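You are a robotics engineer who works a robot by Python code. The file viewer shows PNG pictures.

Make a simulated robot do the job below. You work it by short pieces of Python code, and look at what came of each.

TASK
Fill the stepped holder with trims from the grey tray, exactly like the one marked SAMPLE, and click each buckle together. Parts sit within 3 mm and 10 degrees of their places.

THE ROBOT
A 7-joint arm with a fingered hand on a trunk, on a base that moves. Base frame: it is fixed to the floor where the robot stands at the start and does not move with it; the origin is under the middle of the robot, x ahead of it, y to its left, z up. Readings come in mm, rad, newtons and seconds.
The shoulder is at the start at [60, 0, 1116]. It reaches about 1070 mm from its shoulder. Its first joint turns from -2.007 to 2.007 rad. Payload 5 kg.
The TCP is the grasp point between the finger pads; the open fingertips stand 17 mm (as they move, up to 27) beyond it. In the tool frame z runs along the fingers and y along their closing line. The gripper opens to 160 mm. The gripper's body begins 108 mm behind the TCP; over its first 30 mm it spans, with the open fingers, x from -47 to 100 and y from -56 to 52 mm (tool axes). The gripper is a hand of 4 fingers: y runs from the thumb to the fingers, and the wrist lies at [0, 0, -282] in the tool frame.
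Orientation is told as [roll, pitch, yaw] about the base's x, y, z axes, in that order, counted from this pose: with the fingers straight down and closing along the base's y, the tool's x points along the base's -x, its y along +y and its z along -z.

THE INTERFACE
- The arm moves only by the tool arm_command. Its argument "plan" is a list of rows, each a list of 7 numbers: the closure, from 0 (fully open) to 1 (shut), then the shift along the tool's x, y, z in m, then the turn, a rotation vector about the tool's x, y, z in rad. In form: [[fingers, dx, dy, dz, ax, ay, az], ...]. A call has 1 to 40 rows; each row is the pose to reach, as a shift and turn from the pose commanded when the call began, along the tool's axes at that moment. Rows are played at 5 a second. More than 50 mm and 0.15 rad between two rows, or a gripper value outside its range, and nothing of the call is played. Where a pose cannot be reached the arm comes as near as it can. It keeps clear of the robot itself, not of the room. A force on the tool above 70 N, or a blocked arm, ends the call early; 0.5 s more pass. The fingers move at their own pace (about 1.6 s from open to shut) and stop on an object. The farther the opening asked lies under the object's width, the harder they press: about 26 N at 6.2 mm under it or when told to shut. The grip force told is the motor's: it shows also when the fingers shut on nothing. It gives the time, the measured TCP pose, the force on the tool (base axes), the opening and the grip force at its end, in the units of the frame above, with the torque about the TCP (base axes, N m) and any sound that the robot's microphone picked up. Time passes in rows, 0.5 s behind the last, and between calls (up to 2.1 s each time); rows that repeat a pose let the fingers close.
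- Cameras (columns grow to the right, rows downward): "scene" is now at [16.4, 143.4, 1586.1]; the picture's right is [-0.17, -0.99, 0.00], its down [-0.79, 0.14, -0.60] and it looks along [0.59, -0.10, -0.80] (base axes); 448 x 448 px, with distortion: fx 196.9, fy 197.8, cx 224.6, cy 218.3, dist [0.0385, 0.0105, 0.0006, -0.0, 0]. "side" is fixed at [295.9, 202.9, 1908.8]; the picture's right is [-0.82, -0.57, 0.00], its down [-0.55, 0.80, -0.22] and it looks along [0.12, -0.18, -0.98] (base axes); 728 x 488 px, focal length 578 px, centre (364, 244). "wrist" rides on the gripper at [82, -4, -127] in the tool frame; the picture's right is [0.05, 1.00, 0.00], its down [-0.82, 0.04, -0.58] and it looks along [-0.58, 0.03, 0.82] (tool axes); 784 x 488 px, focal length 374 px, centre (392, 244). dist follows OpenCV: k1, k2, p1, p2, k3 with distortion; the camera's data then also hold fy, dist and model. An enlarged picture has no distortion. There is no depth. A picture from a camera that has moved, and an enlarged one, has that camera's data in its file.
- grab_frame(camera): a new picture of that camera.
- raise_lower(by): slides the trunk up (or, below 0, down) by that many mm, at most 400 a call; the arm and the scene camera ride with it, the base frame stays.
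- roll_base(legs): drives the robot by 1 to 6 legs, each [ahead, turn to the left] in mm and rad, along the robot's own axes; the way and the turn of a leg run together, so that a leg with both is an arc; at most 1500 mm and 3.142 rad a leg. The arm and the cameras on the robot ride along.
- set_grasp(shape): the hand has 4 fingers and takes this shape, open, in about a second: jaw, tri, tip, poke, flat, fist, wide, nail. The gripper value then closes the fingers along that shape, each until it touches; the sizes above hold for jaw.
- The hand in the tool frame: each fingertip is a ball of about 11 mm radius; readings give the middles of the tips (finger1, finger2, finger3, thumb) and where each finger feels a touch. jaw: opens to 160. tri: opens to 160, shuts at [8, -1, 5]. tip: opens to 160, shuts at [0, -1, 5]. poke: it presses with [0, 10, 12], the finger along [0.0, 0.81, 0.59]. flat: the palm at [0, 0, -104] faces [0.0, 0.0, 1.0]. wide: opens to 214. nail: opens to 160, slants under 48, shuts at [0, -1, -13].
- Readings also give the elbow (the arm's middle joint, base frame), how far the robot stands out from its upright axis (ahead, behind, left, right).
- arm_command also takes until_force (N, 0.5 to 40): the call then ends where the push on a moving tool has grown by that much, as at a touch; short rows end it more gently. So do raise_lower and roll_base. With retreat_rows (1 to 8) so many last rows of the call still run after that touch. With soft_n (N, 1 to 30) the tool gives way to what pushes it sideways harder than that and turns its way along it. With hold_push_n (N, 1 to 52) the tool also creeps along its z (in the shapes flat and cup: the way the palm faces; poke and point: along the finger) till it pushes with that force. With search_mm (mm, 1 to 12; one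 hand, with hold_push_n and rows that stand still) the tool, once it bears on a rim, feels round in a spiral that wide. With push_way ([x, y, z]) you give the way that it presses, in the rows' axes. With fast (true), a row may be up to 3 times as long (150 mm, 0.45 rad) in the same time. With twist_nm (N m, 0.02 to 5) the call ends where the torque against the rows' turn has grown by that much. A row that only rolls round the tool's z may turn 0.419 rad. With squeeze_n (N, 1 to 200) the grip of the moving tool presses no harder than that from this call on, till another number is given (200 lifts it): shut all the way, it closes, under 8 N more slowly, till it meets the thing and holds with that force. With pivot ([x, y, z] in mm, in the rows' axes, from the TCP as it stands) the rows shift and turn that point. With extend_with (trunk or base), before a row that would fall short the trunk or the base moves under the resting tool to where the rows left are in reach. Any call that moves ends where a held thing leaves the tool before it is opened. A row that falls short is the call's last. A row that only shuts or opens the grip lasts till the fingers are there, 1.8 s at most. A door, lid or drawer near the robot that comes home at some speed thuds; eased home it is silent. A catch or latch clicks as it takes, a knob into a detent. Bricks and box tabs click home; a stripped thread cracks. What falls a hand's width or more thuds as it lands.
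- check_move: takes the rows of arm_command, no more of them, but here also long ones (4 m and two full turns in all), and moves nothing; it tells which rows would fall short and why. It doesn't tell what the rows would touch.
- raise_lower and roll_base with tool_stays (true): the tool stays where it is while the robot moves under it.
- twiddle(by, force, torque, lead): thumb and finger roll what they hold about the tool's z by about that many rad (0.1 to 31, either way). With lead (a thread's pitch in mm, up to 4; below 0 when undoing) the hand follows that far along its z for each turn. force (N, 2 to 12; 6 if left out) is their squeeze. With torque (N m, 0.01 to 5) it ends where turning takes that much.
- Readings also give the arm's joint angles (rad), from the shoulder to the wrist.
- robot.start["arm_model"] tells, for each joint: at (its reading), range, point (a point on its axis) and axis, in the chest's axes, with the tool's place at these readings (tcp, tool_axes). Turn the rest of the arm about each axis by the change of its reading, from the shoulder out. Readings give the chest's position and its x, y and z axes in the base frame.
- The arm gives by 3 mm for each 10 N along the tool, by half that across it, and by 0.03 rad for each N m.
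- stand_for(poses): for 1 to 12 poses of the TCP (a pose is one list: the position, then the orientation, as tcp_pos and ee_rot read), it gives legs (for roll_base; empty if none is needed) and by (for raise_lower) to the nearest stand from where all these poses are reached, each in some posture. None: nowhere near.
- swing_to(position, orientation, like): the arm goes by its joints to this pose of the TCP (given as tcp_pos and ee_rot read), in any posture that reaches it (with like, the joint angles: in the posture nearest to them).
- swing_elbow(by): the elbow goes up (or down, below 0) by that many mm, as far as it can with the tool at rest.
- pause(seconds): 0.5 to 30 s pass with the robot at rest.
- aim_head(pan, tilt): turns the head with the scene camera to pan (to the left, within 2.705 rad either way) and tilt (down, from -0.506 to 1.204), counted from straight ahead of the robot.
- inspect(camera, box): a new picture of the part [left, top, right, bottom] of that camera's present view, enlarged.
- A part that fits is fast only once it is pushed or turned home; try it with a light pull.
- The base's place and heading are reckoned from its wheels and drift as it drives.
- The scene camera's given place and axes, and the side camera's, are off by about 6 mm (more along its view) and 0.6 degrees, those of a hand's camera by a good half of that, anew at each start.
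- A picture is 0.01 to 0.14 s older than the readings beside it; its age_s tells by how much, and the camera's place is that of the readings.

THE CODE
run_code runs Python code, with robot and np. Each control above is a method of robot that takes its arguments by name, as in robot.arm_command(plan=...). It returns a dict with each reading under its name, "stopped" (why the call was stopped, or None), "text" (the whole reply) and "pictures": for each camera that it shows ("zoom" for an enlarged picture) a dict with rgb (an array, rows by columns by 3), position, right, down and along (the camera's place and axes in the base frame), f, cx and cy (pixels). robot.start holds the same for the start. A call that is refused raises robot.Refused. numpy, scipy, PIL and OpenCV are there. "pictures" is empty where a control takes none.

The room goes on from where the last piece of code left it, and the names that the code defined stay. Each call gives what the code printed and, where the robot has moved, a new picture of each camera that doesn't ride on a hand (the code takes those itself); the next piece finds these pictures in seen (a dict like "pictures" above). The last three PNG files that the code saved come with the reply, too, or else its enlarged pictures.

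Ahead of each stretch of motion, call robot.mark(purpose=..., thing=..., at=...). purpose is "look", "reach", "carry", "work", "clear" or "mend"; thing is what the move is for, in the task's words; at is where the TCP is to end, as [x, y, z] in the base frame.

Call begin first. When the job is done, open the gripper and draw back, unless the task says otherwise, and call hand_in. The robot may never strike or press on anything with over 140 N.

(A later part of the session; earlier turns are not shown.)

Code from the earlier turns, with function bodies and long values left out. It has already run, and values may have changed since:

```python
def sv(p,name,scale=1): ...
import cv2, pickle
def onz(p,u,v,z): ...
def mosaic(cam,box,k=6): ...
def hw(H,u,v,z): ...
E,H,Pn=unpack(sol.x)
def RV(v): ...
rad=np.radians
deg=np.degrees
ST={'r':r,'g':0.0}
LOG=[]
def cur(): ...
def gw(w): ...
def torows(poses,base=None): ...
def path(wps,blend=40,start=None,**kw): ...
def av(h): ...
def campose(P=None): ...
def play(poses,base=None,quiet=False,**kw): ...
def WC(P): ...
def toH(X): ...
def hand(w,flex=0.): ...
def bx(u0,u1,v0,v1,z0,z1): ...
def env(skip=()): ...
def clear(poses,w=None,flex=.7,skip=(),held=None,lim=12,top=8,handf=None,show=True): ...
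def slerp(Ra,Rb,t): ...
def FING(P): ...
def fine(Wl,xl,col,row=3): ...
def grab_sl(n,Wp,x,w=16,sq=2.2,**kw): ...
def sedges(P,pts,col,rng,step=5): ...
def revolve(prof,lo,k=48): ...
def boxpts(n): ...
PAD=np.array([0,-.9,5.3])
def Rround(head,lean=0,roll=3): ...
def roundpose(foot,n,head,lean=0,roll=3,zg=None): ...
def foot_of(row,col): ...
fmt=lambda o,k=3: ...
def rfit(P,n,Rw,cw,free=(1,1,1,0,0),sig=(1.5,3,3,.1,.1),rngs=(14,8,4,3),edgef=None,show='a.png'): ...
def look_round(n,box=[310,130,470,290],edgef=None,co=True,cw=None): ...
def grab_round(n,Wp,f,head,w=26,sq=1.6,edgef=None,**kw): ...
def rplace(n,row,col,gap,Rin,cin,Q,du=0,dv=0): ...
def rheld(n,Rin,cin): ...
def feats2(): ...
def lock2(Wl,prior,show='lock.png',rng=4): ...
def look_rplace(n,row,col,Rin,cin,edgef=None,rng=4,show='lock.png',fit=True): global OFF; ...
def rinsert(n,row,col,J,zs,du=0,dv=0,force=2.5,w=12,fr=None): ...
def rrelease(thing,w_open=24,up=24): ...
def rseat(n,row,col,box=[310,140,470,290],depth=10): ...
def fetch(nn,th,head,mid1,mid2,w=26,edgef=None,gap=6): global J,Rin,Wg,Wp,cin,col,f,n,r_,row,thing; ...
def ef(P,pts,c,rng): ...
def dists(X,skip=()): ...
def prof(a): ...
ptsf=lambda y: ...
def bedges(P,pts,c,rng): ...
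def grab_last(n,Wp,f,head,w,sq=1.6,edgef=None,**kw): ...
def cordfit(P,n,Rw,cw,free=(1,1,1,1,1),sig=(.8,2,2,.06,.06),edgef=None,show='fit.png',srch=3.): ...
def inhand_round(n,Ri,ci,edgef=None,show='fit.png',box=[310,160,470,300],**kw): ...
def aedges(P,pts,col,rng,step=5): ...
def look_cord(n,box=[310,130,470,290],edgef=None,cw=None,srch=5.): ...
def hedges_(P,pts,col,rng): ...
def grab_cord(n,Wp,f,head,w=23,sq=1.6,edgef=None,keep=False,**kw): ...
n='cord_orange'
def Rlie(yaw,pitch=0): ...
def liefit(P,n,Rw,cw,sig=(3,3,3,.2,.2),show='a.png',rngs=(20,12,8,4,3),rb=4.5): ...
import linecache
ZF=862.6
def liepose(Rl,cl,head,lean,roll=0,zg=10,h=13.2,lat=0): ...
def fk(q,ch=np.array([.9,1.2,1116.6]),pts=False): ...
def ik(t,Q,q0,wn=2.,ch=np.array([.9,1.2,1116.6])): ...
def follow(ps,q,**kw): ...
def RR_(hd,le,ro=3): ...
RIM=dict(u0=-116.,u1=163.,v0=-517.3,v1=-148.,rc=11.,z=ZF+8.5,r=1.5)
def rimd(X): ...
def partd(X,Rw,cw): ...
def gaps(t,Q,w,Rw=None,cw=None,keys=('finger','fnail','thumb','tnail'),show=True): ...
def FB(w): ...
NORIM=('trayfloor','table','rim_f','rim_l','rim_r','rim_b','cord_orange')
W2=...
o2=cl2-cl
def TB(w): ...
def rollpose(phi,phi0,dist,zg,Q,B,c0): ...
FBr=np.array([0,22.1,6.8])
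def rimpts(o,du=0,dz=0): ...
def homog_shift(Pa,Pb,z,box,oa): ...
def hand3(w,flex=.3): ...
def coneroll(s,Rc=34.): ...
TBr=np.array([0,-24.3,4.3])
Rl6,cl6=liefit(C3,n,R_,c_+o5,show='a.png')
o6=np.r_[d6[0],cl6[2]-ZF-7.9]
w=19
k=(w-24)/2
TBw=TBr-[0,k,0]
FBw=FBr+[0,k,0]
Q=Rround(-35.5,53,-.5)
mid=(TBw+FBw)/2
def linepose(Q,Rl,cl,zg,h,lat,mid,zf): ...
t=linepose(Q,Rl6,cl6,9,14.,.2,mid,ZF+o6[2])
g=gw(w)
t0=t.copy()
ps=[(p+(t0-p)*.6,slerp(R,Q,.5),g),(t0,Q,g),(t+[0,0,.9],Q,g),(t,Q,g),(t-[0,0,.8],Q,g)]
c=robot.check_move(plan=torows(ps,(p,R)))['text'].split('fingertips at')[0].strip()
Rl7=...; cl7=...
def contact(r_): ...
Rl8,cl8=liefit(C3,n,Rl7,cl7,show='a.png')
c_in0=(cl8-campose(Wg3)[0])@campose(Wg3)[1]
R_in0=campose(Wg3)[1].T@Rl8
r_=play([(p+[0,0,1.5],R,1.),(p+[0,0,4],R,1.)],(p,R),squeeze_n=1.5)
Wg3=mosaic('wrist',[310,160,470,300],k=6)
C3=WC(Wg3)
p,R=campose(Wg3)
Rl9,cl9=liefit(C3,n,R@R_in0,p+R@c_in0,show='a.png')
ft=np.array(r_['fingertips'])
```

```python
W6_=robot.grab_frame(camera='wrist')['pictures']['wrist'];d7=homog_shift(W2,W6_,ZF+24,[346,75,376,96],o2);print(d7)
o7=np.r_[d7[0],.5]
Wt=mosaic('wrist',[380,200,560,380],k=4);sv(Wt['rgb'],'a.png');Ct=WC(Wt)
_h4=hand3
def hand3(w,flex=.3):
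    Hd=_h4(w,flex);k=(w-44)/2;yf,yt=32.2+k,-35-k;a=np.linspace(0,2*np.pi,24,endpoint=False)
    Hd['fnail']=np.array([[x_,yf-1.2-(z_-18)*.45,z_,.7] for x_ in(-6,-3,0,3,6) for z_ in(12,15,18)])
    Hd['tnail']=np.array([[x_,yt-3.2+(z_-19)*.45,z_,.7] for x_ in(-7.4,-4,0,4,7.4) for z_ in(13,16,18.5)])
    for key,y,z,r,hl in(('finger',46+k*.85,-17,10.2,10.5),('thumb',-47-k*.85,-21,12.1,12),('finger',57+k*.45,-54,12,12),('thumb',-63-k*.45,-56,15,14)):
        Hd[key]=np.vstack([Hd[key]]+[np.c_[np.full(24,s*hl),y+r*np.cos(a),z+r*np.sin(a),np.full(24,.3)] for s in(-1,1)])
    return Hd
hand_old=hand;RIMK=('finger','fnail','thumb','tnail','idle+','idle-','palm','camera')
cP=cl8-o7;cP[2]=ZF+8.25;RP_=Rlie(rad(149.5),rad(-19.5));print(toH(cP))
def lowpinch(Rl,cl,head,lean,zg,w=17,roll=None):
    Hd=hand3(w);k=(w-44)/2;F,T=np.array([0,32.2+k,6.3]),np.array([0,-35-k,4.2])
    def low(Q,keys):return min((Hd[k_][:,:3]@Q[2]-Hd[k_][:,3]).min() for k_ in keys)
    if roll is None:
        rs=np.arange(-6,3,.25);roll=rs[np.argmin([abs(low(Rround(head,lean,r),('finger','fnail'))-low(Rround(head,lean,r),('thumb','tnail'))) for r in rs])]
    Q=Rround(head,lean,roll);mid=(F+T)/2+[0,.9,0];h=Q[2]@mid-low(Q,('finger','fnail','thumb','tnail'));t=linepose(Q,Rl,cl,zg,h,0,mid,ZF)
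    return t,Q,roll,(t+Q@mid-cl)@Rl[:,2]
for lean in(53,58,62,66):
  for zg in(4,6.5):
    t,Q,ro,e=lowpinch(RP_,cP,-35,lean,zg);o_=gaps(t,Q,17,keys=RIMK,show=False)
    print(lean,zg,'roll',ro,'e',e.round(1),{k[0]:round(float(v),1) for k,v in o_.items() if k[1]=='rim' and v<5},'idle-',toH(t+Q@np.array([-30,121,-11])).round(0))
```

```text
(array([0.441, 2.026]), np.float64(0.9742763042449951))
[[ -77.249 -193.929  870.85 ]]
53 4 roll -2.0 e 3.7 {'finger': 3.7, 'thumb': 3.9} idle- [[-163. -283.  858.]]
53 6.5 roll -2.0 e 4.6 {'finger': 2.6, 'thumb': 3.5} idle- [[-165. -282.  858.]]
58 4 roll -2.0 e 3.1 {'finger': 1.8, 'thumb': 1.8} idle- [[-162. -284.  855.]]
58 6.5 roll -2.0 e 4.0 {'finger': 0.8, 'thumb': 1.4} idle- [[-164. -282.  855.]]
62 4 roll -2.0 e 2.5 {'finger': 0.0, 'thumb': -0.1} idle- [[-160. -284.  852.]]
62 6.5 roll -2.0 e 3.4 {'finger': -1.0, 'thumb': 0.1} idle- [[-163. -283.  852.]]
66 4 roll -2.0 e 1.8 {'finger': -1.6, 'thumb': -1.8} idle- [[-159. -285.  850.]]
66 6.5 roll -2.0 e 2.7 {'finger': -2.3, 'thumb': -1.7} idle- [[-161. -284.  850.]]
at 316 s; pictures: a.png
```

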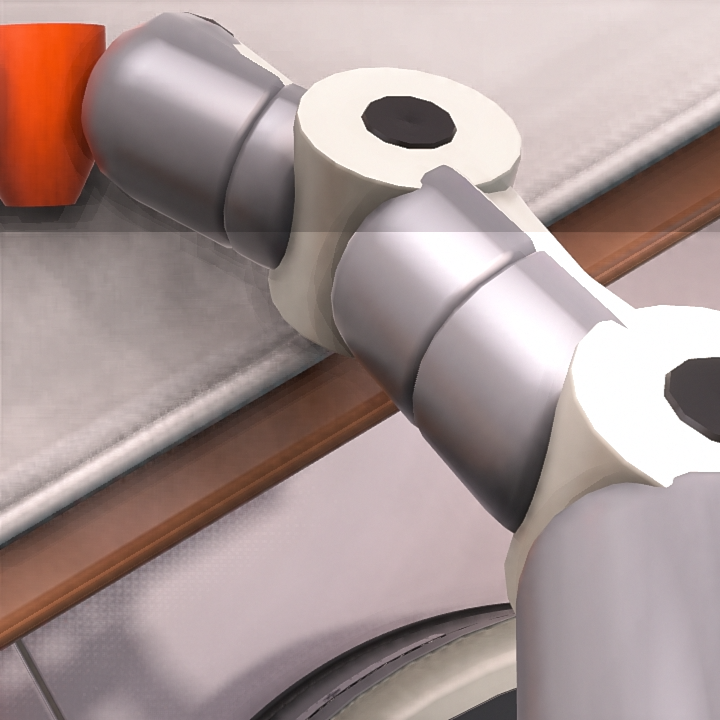

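```python
t,Q,ro,e=lowpinch(RP_,cP,-35,58,5.5,w=18);t=t+o7;print(ro,e,t);gaps(t-o7,Q,18,RP_,cP,keys=RIMK);clear([(t,Q,0)],w=18,flex=.3,skip=NORIM)
p,R=campose();g=gw(19)
ps=[(p,R,g),(p+(t+[0,0,3.5]-p)*.6,slerp(R,Q,.6),g),(t+[0,0,2.6],Q,g),(t+[0,0,1.2],Q,g),(t,Q,g),(t-[0,0,1],Q,g)]
c=robot.check_move(plan=torows(ps,(p,R)))['text'].split('fingertips at')[0].strip();print(len(ps),c,p)
def show_rel(r_,Rw,cw,**kw):
    Wg=mosaic('wrist',[310,160,470,300],k=6);C=WC(Wg);p,R=campose(Wg);Rl_,cl_=liefit(C,n,Rw,cw,show='a.png',**kw);ft=np.array(r_['fingertips'])
    print('in tool',((cl_-p)@R).round(2),(R.T@Rl_[:,0]).round(3))
    for nm,B in(('thumb',ft[3]),('finger',ft[1])):print(nm,((p+R@B-cl_)@Rl_).round(1))
    return Rl_,cl_,p,R
if c.startswith('every'):
    robot.mark(purpose='mend',thing='orange cord end',at=list(map(float,t)));r_=play(ps,(p,R),until_force=2.5)
    Rl7,cl7,p,R=show_rel(r_,RP_,cP+o7-[0,0,1.7])
```

```text
-2.0 3.6398286554450388 [456.719  97.919 879.046]
    idle-/floor -19.4, fnail/floor -0.0, tnail/floor 0.1, finger/rim 1.0, finger/part 1.1, finger/floor 1.2, thumb/part 1.4, thumb/rim 1.5, thumb/floor 2.0
  clear: > 12
6 every row is in reach [451.743 101.108 884.225]
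time_s: 318.4 | tcp_pos: [457.9, 97.2, 878.9] | ee_rot: [-0.074, 1.013, 2.471] | wrist_force: [-0.1, 0.0, 3.1] | ft_torque: [-0.06, -0.01, 0.02] | width: 20.6 | grip_force: 0.1 | fingertips: [[29.7, 123.7, -14.1], [0.1, 20.0, 5.6], [-30.2, 122.8, -12.3], [0.9, -22.2, 3.9]] | touch: [-, [-6.1, 18.3, 17.2], -, -] | joint angles: [-0.161, 0.744, 0.698, 2.513, 1.876, -1.742, 2.019] | joints allow a turn about the tool's z of: [1.047, -5.411]
   rows 6 miss [ 1.18 -0.72  0.85] [ 0.14 -0.23  0.17] stopped None
liefit n 180 0 med 0.38 p90 1.64 c [458.97  97.45 869.24] yaw 147.8 pitch -18.7
in tool [-8.15  0.35  6.62] [-0.77   0.056 -0.635]
thumb [ -6.5 -22.1   8.2]
finger [-4.6 20.   5.7]
at 318 s; pictures: scene, side, a.png
```

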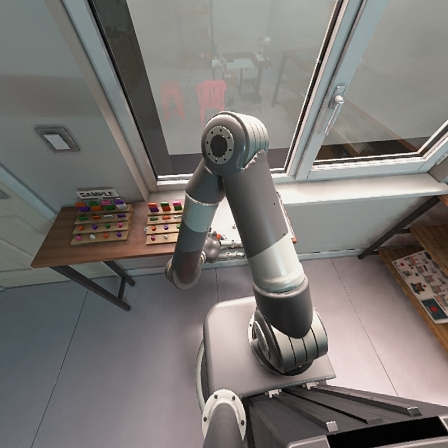

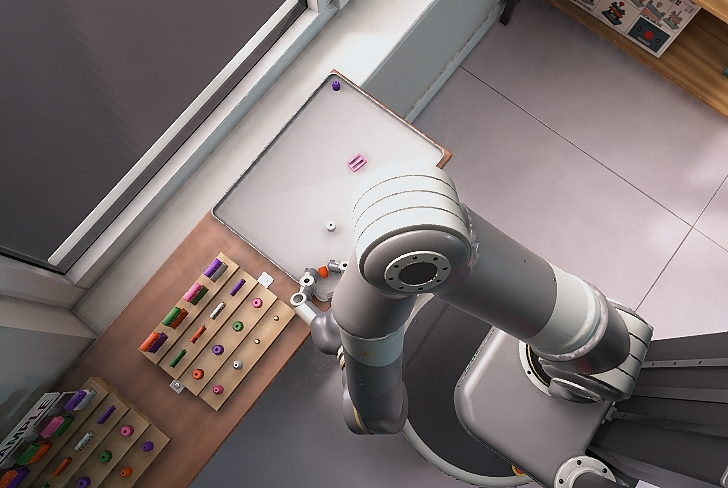

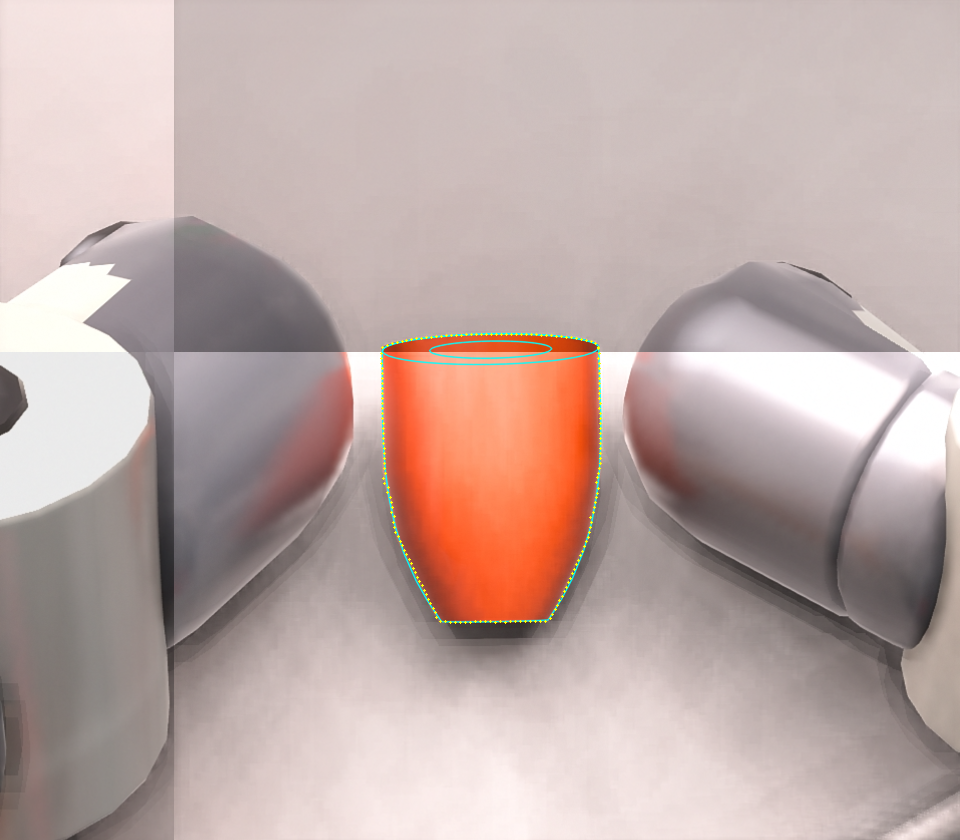

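```python
p,R=cur();Q=RV(-av(rad(-35))*rad(1.0))@R;t=p+R@PAD-Q@PAD-[0,0,.15]
robot.mark(purpose='reach',thing='orange cord end',at=list(map(float,t)))
r_=play([(t,Q,ST['g']),(t,Q,1.)],(p,R),squeeze_n=2.0);contact(r_)
Rl8,cl8,p,R=show_rel(r_,Rl7,cl7);c_in0=(cl8-p)@R;R_in0=R.T@Rl8;print('e',(PAD-c_in0)@R_in0)
```

```text
time_s: 319.3 | tcp_pos: [457.8, 98.5, 881.1] | ee_rot: [-0.046, 1.015, 2.502] | wrist_force: [0.5, 1.2, 4.2] | ft_torque: [0.03, -0.1, 0.0] | width: 8.7 | grip_force: 2.2 | fingertips: [[29.7, 123.7, -14.1], [-0.7, 14.9, 6.6], [-30.0, 121.9, -12.7], [-0.3, -20.4, 5.4]] | touch: [-, [-2.4, 5.7, 8.3], -, [-6.2, -20.8, 16.0]] | joint angles: [-0.168, 0.744, 0.698, 2.506, 1.888, -1.744, 2.002] | joints allow a turn about the tool's z of: [1.047, -5.411]
   rows 2 miss [-0.13  1.26  2.33] [ 0.08 -0.14  0.41] stopped None
  d [-1.7 -9.2  1.7] [-5.9 -0.4 10.6] angles 15.0 92.0
liefit n 108 0 med 0.25 p90 1.31 c [461.73  99.09 871.21] yaw 152.2 pitch -7.7
in tool [-6.73 -1.72  8.06] [-0.629  0.12  -0.768]
thumb [ -4.2 -18.2   6.9]
finger [-0.7 16.9  5.3]
e [-2.022  1.174  6.936]
at 319 s; pictures: scene, side, a.png
```

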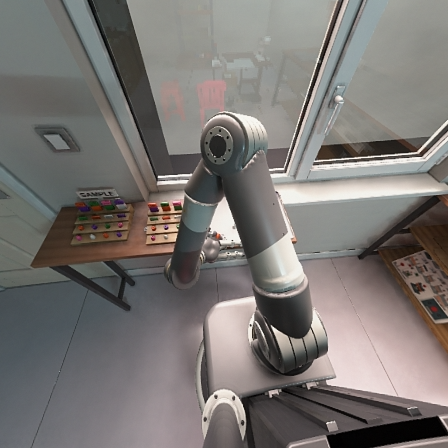

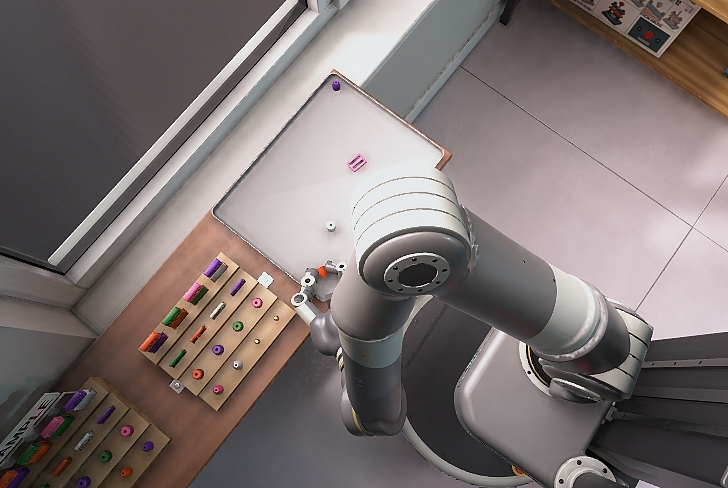

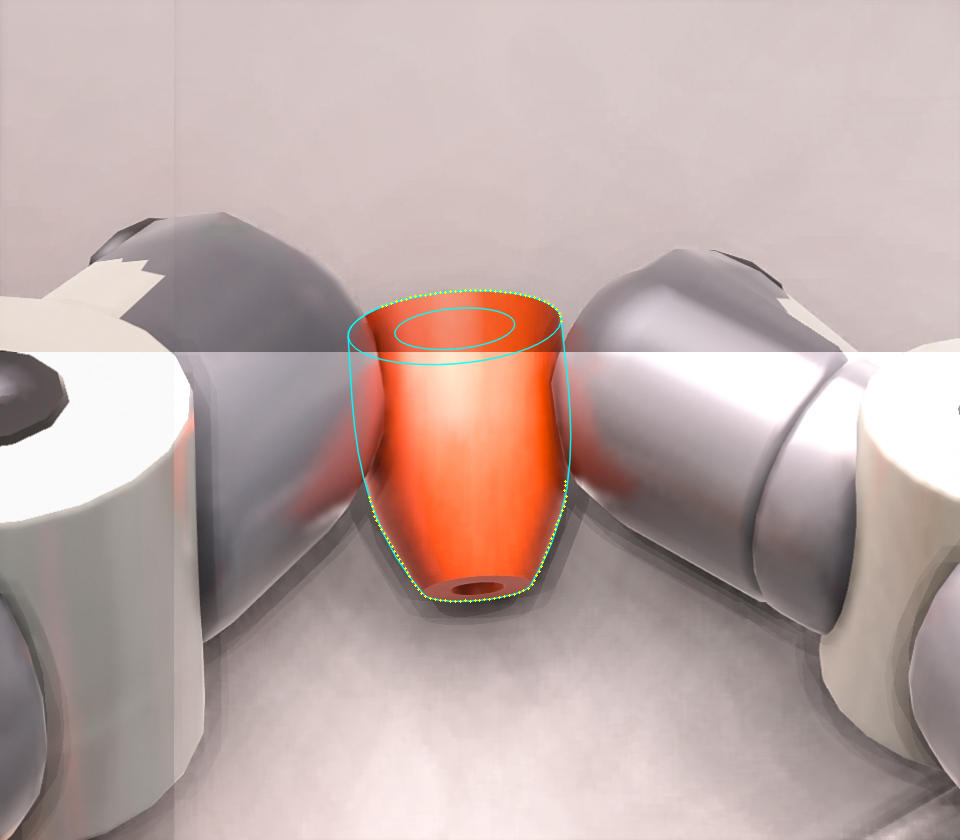

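```python
p,R=cur();c_in0=(cl8-campose()[0])@campose()[1]
robot.mark(purpose='mend',thing='orange cord end',at=list(map(float,p+[0,0,6])))
r_=play([(p+[0,0,z],R,1.) for z in(1.,2.2,4,6)],(p,R),squeeze_n=1.6);contact(r_)
pp,RR=campose();Rl9,cl9,p,R=show_rel(r_,RR@R_in0,pp+RR@c_in0);c_in1=(cl9-p)@R;R_in1=R.T@Rl9;print('e',(PAD-c_in1)@R_in1)
```

```text
time_s: 320.5 | tcp_pos: [457.4, 97.2, 885.0] | ee_rot: [-0.038, 1.014, 2.504] | wrist_force: [0.4, 0.4, -0.4] | ft_torque: [0.0, 0.0, -0.01] | width: 10.2 | grip_force: 1.3 | fingertips: [[29.3, 114.9, -6.3], [-0.7, 14.9, 6.6], [-29.2, 117.6, -9.5], [0.4, -20.5, 4.4]] | touch: [-, [-2.0, 5.9, 8.7], -, [-0.5, -9.9, 6.8]] | joint angles: [-0.157, 0.724, 0.71, 2.512, 1.897, -1.733, 1.981] | joints allow a turn about the tool's z of: [1.047, -5.411]
   rows 4 miss [-0.4 -1.3 -2.1] [-0.16  0.19 -0.27] stopped None
  d [-1.3 -9.   2.1] [-0.9 10.6  2.4] angles 15.0 14.0
liefit n 107 0 med 0.27 p90 1.23 c [460.09  97.31 874.61] yaw 150.5 pitch -9.0
in tool [-7.14 -1.83  7.86] [-0.652  0.095 -0.752]
thumb [ -4.1 -18.3   8.2]
finger [-1.7 17.   5.5]
e [-2.639  1.276  7.055]
at 321 s; pictures: scene, side, a.png
```

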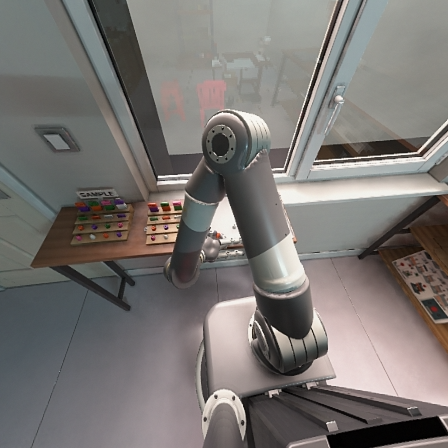

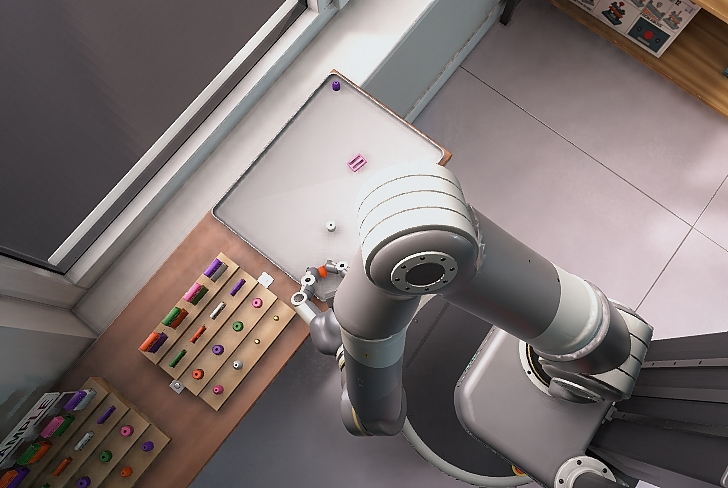

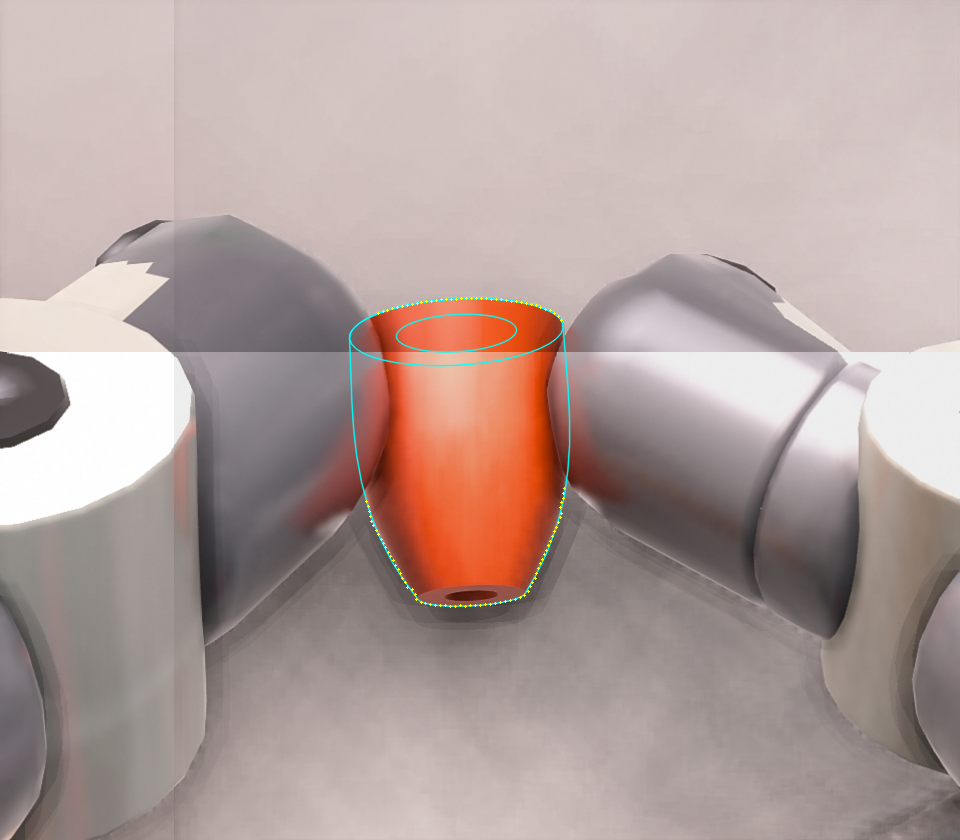

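```python
print('table edge',[toH(onz(Ct,*px,ZF-2+o7[2])-o7)[0,0].round(1) for px in[(5,645),(385,415),(715,213)]])
_env0=env
def env(skip=()):
    O=_env0(skip)
    if 'table' in O:O['table']=bx(-130,168,-535,800,H['zt']-30,H['zt'])
    return O
def heldpts(R_in,c_in):return np.array([[*(c_in+R_in[:,0]*z),r] for z,r in((-4,9),(0,8),(5,6.5))])
for hd in(-58,-64,-70):
    Q=Rround(hd,-37,0);m=hw(H,-66,-205,ZF+15.6)+o7;t=m-Q@PAD
    print(hd,'axis',(Q@R_in1[:,0]).round(3),'lowest',((boxpts(n)@R_in1.T+c_in1)@Q[2]).min()+t[2]-ZF-o7[2]);gaps(t-o7,Q,13,keys=RIMK);clear([(t-o7,Q,1)],w=13,flex=.7,skip=[k for k in NORIM if k!='table'])
Q=Rround(-64,-37,0);t=m-Q@PAD;p,R=campose();pm=p+R@PAD
def viaPAD(m,Q):return (m-Q@PAD,Q)
ps=path([viaPAD(pm+[0,0,9],Rround(-38,50,-1)),viaPAD((pm+m)/2+[0,0,22],Rround(-54,8,0)),viaPAD(m+[0,0,12],Rround(-63,-30,0)),viaPAD(m+[0,0,4],Q)],start=(p,R,1.),blend=60,vmax=38,v0=8,v1=5,acc=10)
print(len(ps),robot.check_move(plan=torows(ps,(p,R)))['text'].split('fingertips at')[0].strip())
clear([(a_-o7,b_,g_) for a_,b_,g_ in ps],w=13,flex=.7,skip=[k for k in NORIM if k!='table'])
for a_,b_,_ in ps:print((a_+b_@PAD-m).round(1),end='');gaps(a_-o7,b_,13,keys=RIMK)
b=follow(ps,np.array(ST['r']['joint angles']));print(b[-1][0].round(2),[fk(q,pts=True)[2][3].round() for q,_ in b[::4]])
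```

```text
table edge [np.float64(-125.3), np.float64(-125.3), np.float64(-125.0)]
-58 axis [-0.116  0.008  0.993] lowest 6.983949789314579
    idle+/floor -0.9, tnail/floor -0.1, fnail/floor 1.1, thumb/floor 4.0, finger/floor 4.1, idle+/rim 5.0
  clear: nails/table 2.1@0, idle+/table 4.0@0, thumb/table 5.8@0, finger/table 6.2@0
-64 axis [-0.115  0.02   0.993] lowest 6.983949789314579
    idle+/floor -0.9, tnail/floor -0.1, fnail/floor 1.1, thumb/floor 4.0, finger/floor 4.1
  clear: nails/table 2.1@0, thumb/table 5.8@0, finger/table 6.2@0, idle+/table 9.9@0
-70 axis [-0.112  0.032  0.993] lowest 6.983949789314579
    idle+/floor -0.9, tnail/floor -0.1, fnail/floor 1.1, thumb/floor 4.0, finger/floor 4.1
  clear: nails/table 2.1@0, thumb/table 5.8@0, finger/table 6.2@0
18 every row is in reach
  clear: nails/table 6.1@17, thumb/table 9.8@17, finger/table 10.2@17
[-7.8  9.9  5.6]    idle-/floor -8.4
[-7.8  9.9  9.6]    idle-/floor -2.4
[-7.5  9.4 12.7]    idle-/floor 3.0
[-7.   8.7 14.5]    
[-6.4  7.9 16.1]    
[-5.8  7.2 17.7]    
[-5.3  6.5 19.4]    
[-4.7  5.8 21.1]    
[-4.2  5.2 22.7]    
[-3.6  4.4 22.3]    
[-2.9  3.6 20.4]    
[-2.3  2.8 18.4]    
[-1.7  2.  16.4]    
[-1.   1.2 14.6]    
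[-0.3  0.4 12.6]    
[-0.   0.   9.6]    
[-0.   0.   5.9]    tnail/floor 5.8, idle+/floor 5.9
[-0.  0.  4.]    idle+/floor 3.1, tnail/floor 3.9, fnail/floor 5.1
[ 1.12  1.25  1.35  2.    2.83 -1.3   0.44] [array([ 327.,   58., 1395.]), array([ 279.,  -43., 1436.]), array([ 267., -148., 1411.]), array([ 265., -254., 1328.]), array([ 258., -312., 1237.])]
at 321 s; pictures: scene, side
```

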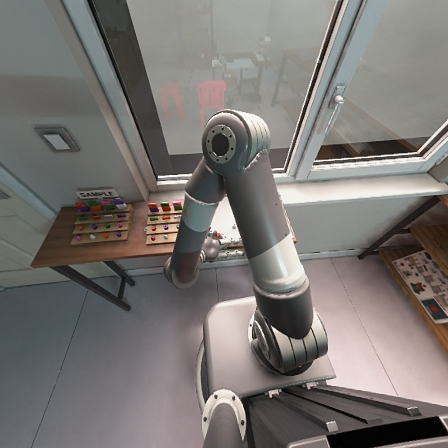

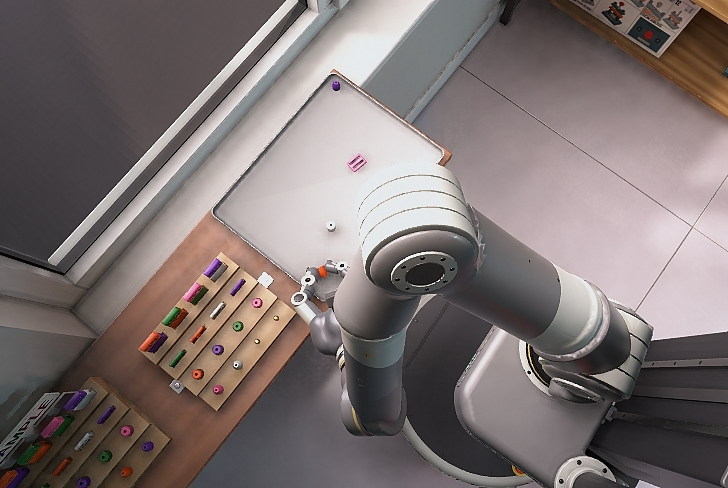

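```python
Q=Rround(-63,-38,0);m=hw(H,-66,-205,ZF+15.6)+o7;p,R=campose();pm=p+R@PAD
ps=path([viaPAD(pm+[0,0,9],Rround(-38,50,-1)),viaPAD((pm+m)/2+[0,0,20],Rround(-54,8,0)),viaPAD(m+[0,0,12],Rround(-62,-31,0)),viaPAD(m+[0,0,6],Q)],start=(p,R,1.),blend=60,vmax=40,v0=8,v1=5,acc=10)
robot.mark(purpose='mend',thing='orange cord end',at=list(map(float,m-Q@PAD)));r_=play(ps,(p,R));contact(r_)
pp,RR=campose();Rl9,cl9,p,R=show_rel(r_,RR@R_in1,pp+RR@c_in1);c_in2=(cl9-p)@R;R_in2=R.T@Rl9;print('e',(PAD-c_in2)@R_in2,'axis',Rl9[:,0].round(3))
W7_=robot.grab_frame(camera='wrist')['pictures']['wrist'];sv(W7_['rgb'],'b.png')
```

```text
time_s: 322.4 | tcp_pos: [462.5, 95.1, 901.4] | ee_rot: [-0.034, 0.462, 2.306] | wrist_force: [0.1, 0.1, 0.2] | ft_torque: [0.0, -0.03, 0.02] | width: 0.2 | grip_force: 2.0 | fingertips: [[30.0, 119.3, -9.6], [0.3, 8.1, 6.8], [-30.5, 119.1, -9.8], [-0.4, -14.7, 5.3]] | joint angles: [0.51, 0.565, 1.155, 2.384, 2.112, -1.164, 1.208] | joints allow a turn about the tool's z of: [1.92, -5.061] | stopped in row 8: the held thing left the tool; the commanded pose is now the measured one
   rows 17 miss [-6.82 12.77 12.52] [-52.06 -38.35  13.28] stopped stopped in row 8: the held thing left the tool; the commanded pose is now the measured one
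touch None
numpy/_core/fromnumeric.py:3860: RuntimeWarning: Mean of empty slice.
  return _methods._mean(a, axis=axis, dtype=dtype,
numpy/_core/_methods.py:144: RuntimeWarning: invalid value encountered in scalar divide
  ret = ret.dtype.type(ret / rcount)
Traceback (most recent call last):
  File "code217", line 5, in <module>
    pp,RR=campose();Rl9,cl9,p,R=show_rel(r_,RR@R_in1,pp+RR@c_in1);c_in2=(cl9-p)@R;R_in2=R.T@Rl9;print('e',(PAD-c_in2)@R_in2,'axis',Rl9[:,0].round(3))
                                ~~~~~~~~^^^^^^^^^^^^^^^^^^^^^^^^^
  File "code213", line 7, in show_rel
    Wg=mosaic('wrist',[310,160,470,300],k=6);C=WC(Wg);p,R=campose(Wg);Rl_,cl_=liefit(C,n,Rw,cw,show='a.png',**kw);ft=np.array(r_['fingertips'])
                                                                              ~~~~~~^^^^^^^^^^^^^^^^^^^^^^^^^^^^^
  File "code186", line 26, in liefit
    r=raw(y);R_,c_=pose(y);print('liefit n',len(e),len(r)-len(e),'med',np.median(np.abs(r)).round(2),'p90',np.percentile(np.abs(r),90).round(2),'c',c_.round(2),'yaw',deg(np.arctan2(R_[1,0],R_[0,0])).round(1),'pitch',deg(np.arcsin(R_[2,0])).round(1))
                                                                                                           ~~~~~~~~~~~~~^^^^^^^^^^^^^^
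IndexError: index -1 is out of bounds for axis 0 with size 0
at 323 s; pictures: scene, side, 2002_zoom.png, 2003_zoom.png, 2004_zoom.png
```

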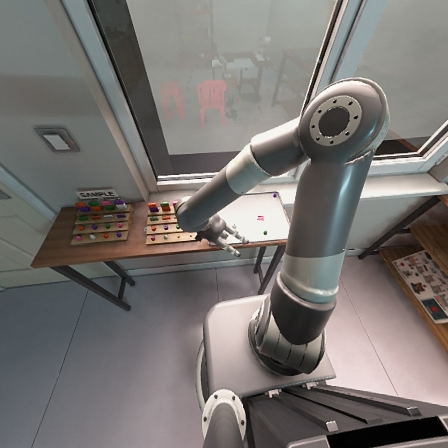

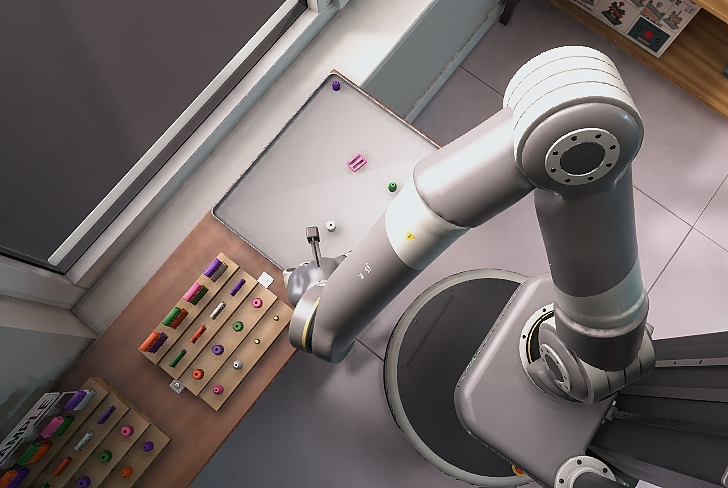

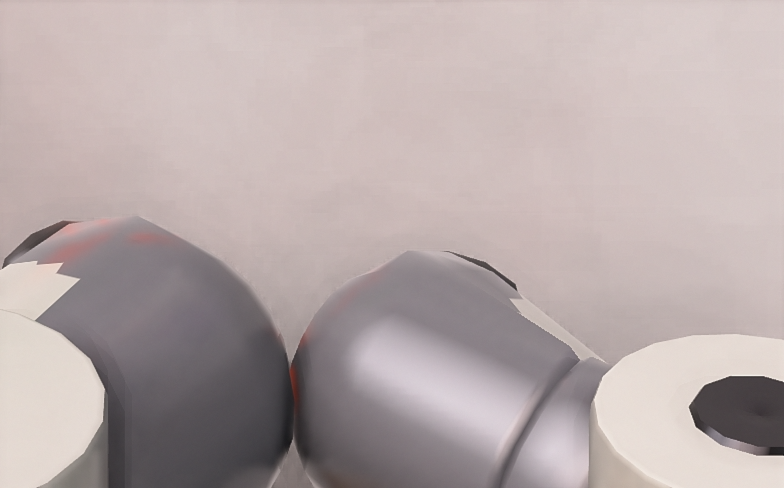

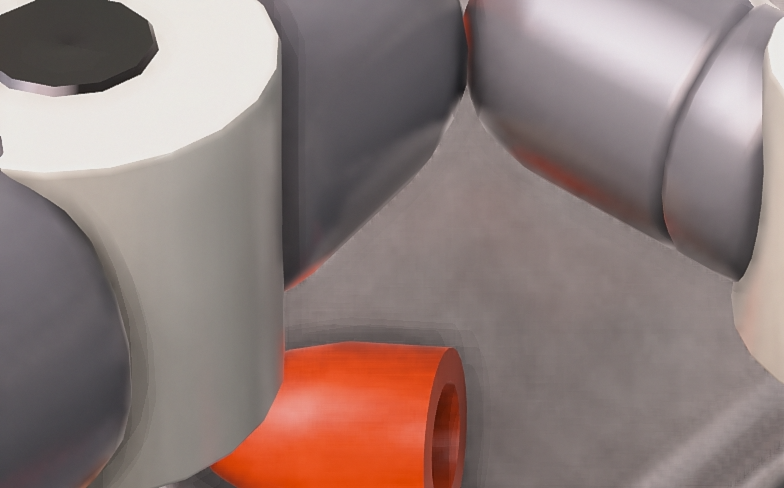

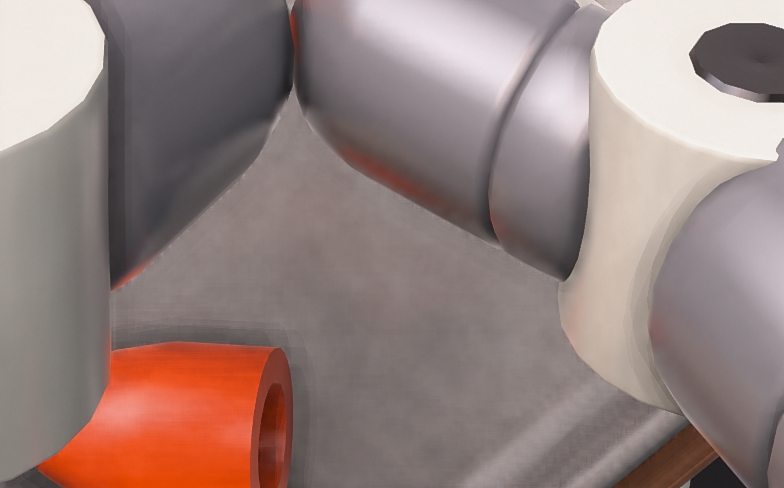

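```python
W7_=robot.grab_frame(camera='wrist')['pictures']['wrist'];sv(W7_['rgb'],'b.png')
Wg=mosaic('wrist',[300,240,430,340],k=6);sv(Wg['rgb'],'a.png')
print(r_['text'])
```

```text
time_s: 322.4
tcp_pos: [462.5, 95.1, 901.4]
ee_rot: [-0.034, 0.462, 2.306]
wrist_force: [0.1, 0.1, 0.2]
ft_torque: [0.0, -0.03, 0.02]
width: 0.2
grip_force: 2.0
shape: tip
fingertips: [[30.0, 119.3, -9.6], [0.3, 8.1, 6.8], [-30.5, 119.1, -9.8], [-0.4, -14.7, 5.3]]
joint angles: [0.51, 0.565, 1.155, 2.384, 2.112, -1.164, 1.208]
elbow: [268.5, -75.9, 1434.4]
joints allow a turn about the tool's z of: [1.92, -5.061]
trunk travel left (down, up): [-726.0, 264.0]
robot x, y, heading: [-0.3, 0.8, -0.002]
stands out: [512.0, 302.0, 345.0, 345.0]
chest position: [0.7, 0.6, 1117.9]
chest axes: [[1.0, 0.0002, 0.0001], [-0.0002, 1.0, -0.0007], [-0.0001, 0.0007, 1.0]]
head pan, tilt: [-0.171, 0.929]
stopped in row 8: the held thing left the tool; the commanded pose is now the measured one
at 323 s; pictures: b.png, a.png
```

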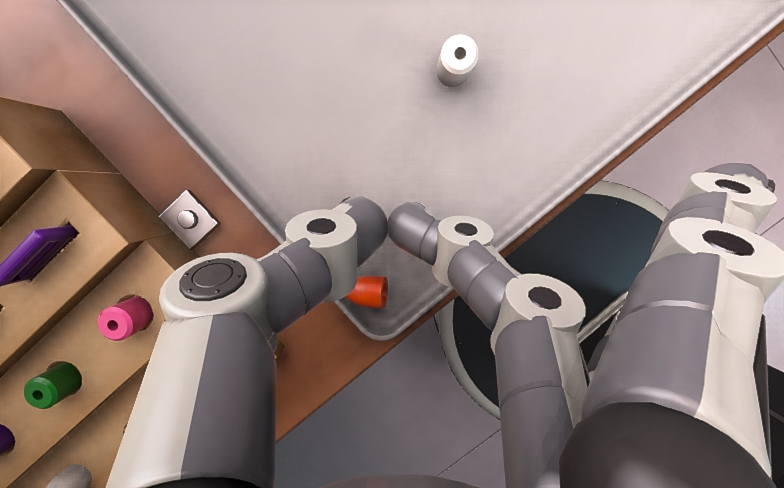

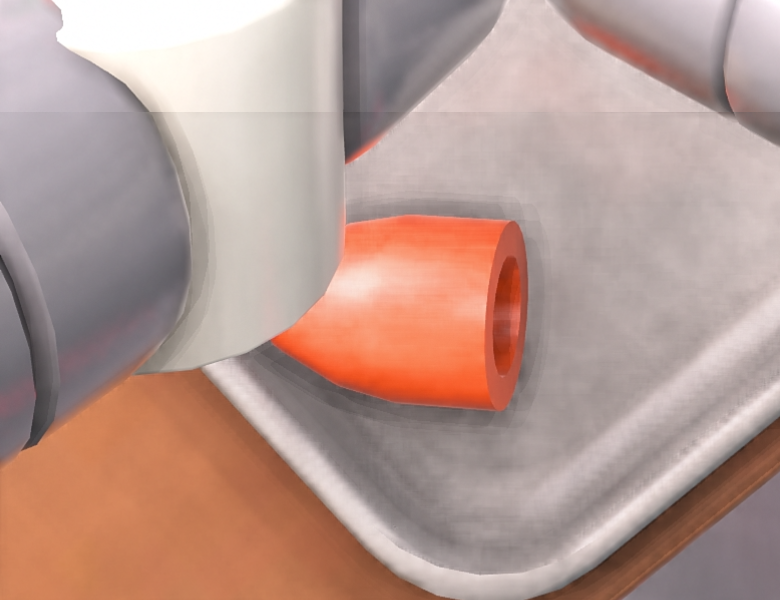

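```python
Wl=mosaic('wrist',[0,90,260,440],k=3);ol=lock2(Wl,np.array([0,1.,0]),show=None,rng=3)
d8=homog_shift(W2,W7_,ZF+24,[346,75,376,96],o2);print(d8)
C3=WC(Wg);FING(C3);m_=np.zeros(Wg['rgb'].shape[:2],np.uint8);cv2.fillPoly(m_,[np.array([[0,0],[520,0],[352,170],[352,270],[325,305],[265,350],[0,480]])],1);C3['_fing']=m_>0
mo=onz(C3,506,316,ZF+9);mid_=onz(C3,350,303,ZF+7);d=mid_-mo;R_=Rlie(np.arctan2(d[1],d[0]),rad(-10))
Rl,cl_=liefit(C3,n,R_,mo+R_[:,0]*10,rb=5.)
o8=np.r_[ol[:2],cl_[2]+1.75-8.1-ZF];print('o8',o8,'part',toH(cl_-o8))
for px in[(205,368),(380,568)]:print('left outer',toH(onz(C3,*px,RIM['z']+o8[2])-o8))
for px in[(600,565),(778,410)]:print('front outer',toH(onz(C3,*px,RIM['z']+o8[2])-o8))
print(LOG[0]['text'] if isinstance(LOG[0],dict) and 'text' in LOG[0] else LOG[0]);print(LOG[1] if not isinstance(LOG[1],dict) else {k:LOG[1][k] for k in('width','fingertips','time_s')})
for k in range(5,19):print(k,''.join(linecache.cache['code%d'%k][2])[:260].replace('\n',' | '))
```

```text
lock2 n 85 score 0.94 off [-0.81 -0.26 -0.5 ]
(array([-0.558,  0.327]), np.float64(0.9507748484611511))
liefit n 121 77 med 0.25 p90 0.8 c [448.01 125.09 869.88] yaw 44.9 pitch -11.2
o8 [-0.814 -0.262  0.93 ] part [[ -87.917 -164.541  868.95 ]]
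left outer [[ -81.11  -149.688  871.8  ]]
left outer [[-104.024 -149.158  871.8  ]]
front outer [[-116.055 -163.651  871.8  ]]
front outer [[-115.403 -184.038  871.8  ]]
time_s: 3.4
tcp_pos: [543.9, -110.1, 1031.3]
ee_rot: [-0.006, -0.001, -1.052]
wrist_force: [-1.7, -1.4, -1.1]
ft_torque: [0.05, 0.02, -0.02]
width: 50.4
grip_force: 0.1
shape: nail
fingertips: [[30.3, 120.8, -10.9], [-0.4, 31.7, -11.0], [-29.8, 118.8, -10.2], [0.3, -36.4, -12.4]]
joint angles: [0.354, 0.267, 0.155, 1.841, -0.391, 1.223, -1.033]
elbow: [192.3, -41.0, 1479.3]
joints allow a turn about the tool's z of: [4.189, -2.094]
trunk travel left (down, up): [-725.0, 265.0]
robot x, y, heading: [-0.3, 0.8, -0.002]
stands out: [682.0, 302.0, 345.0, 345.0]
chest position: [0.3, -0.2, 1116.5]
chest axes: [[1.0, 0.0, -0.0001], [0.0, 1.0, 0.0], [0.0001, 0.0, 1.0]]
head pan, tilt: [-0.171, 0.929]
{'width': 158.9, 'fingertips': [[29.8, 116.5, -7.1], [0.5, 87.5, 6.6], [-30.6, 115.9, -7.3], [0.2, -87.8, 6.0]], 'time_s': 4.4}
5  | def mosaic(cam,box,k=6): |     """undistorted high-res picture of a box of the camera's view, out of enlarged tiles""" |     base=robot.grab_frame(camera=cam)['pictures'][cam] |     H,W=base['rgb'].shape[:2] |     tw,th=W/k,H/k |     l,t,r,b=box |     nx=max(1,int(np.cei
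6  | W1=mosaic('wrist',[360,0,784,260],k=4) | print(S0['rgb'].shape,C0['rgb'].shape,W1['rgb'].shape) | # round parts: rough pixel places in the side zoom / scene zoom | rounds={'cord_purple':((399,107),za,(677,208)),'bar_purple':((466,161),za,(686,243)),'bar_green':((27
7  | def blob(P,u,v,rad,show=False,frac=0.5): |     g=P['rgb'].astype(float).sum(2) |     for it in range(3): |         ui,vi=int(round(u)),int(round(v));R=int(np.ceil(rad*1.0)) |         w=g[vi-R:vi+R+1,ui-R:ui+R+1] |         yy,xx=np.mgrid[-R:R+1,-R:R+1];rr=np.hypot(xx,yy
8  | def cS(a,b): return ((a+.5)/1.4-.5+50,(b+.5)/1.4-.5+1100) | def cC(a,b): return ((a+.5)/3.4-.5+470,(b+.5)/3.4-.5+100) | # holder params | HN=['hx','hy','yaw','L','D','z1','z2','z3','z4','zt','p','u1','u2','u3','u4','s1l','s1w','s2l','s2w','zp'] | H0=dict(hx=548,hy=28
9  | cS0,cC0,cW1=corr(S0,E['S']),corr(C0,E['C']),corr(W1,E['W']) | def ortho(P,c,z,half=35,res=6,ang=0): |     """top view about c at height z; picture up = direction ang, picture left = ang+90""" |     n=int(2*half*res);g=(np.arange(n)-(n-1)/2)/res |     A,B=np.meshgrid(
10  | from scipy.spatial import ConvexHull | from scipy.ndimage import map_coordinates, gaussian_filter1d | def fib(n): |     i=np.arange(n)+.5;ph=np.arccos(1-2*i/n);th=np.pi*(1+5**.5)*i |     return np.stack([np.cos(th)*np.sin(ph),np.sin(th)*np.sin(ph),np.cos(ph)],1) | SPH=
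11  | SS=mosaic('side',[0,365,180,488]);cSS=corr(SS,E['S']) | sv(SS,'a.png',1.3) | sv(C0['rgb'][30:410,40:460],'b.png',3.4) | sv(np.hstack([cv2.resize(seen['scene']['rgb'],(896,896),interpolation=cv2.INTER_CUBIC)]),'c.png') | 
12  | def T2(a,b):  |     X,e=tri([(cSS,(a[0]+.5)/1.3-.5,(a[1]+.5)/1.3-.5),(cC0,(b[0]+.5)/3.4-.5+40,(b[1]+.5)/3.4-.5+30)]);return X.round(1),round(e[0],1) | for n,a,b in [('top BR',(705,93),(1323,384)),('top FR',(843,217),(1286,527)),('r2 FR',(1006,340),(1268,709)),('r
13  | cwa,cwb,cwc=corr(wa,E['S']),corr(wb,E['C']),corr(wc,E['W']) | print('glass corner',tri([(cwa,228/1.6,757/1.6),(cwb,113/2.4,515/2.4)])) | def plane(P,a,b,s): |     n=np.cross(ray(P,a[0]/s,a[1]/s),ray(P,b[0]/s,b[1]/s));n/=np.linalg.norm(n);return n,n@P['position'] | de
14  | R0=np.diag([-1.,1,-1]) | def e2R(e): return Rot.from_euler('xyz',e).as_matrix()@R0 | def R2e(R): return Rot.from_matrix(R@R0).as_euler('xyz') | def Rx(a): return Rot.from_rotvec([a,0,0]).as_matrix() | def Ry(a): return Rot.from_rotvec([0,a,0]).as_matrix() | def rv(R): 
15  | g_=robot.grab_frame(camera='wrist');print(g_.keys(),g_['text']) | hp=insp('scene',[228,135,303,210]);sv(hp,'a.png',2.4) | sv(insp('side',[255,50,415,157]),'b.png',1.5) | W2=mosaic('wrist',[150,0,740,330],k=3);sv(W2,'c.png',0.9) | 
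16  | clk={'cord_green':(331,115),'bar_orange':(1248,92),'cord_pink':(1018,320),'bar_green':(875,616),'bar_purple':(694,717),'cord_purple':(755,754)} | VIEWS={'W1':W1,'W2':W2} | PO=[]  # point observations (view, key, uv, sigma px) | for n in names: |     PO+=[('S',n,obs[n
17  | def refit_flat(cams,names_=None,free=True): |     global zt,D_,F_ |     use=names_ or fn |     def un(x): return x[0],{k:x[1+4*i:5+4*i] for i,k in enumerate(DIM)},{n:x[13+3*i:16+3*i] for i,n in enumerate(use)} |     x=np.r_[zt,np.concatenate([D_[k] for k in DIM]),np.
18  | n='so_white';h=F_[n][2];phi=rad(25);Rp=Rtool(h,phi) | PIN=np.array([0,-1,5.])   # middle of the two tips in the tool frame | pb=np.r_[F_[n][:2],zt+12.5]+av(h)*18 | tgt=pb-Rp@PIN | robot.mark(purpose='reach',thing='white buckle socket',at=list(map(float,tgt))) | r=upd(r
at 323 s; pictures: a.png
```

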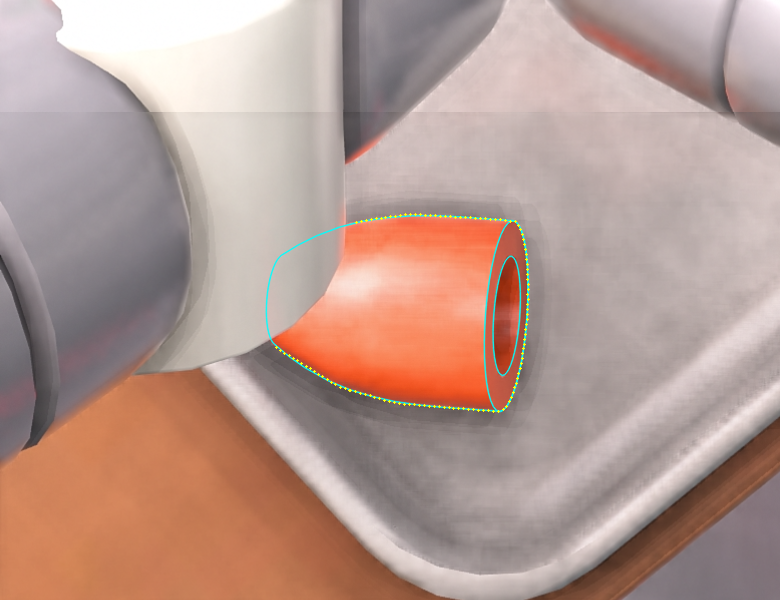

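```python
cO=cl_-o8;cO[2]=ZF+8.1;RO=Rl.copy();yO=np.arctan2(RO[1,0],RO[0,0]);RIM.update(u0=-114.8,v1=-150.9)
NP=np.array([0,-1.8,-12.])
Q=Rround(-112,45,0);m=hw(H,-82,-165,ZF+58);t=m-Q@NP;p,R=campose();print(p,t)
ps=path([(p+[0,0,6],slerp(R,Q,.1)),(t,Q)],start=(p,R,1.),vmax=44,v0=14,v1=6)
oo=clear(ps,w=1,flex=.7,skip=('cord_orange',));o2_=clear(ps[-1:],w=160,flex=.7,skip=('cord_orange',),lim=30)
c=robot.check_move(plan=torows(ps,(p,R)))['text'].split('fingertips at')[0].strip();print(len(ps),c)
b=follow(ps,np.array(ST['r']['joint angles']));print(b[-1][0].round(2),fk(b[-1][0],pts=True)[2].round())
Qp=Rround(-92,48,0);tp=hw(H,-58,-176,ZF+13)-Qp@NP;Qs=Rround(-80,-45,0);ts=hw(H,-58,-200,ZF+13)-Qs@NP
pc=[(t,Q,.8),(tp,Qp,.8),(tp+[0,0,20],Rround(-88,20),1.),(ts+[0,0,20],Rround(-84,-15),1.),(ts,Qs,1.)];print(robot.check_move(plan=torows(pc,(p,R)))['text'].split('fingertips at')[0].strip())
```

```text
[462.077  91.423 901.366] [449.856 117.339 912.115]
  clear: > 12
  clear: nails/trayfloor 29.1@0
11 would fall short: row 10, 11 (row 10: joint 5 at its end (1 is at the shoulder); short by 5.0 mm and 0.122 rad; another posture of the arm reaches the last pose; with extend_with the robot looks for a place from which the rows are in reach)
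[ 0.17  0.96  1.    1.85  2.86 -2.07  2.37] [[  61.    1. 1017.]
 [  61.    1. 1117.]
 [ 154.  -15. 1183.]
 [ 391.  -22. 1322.]
 [ 452.   80. 1265.]
 [ 508.  289. 1109.]
 [ 494.  245. 1057.]]
would fall short: row 1, 2 (row 1: joint 5 at its end (1 is at the shoulder); short by 5.0 mm and 0.157 rad; another posture of the arm reaches the last pose; with extend_with the robot looks for a place from which the rows are in reach)
at 323 s; pictures: scene, side
```

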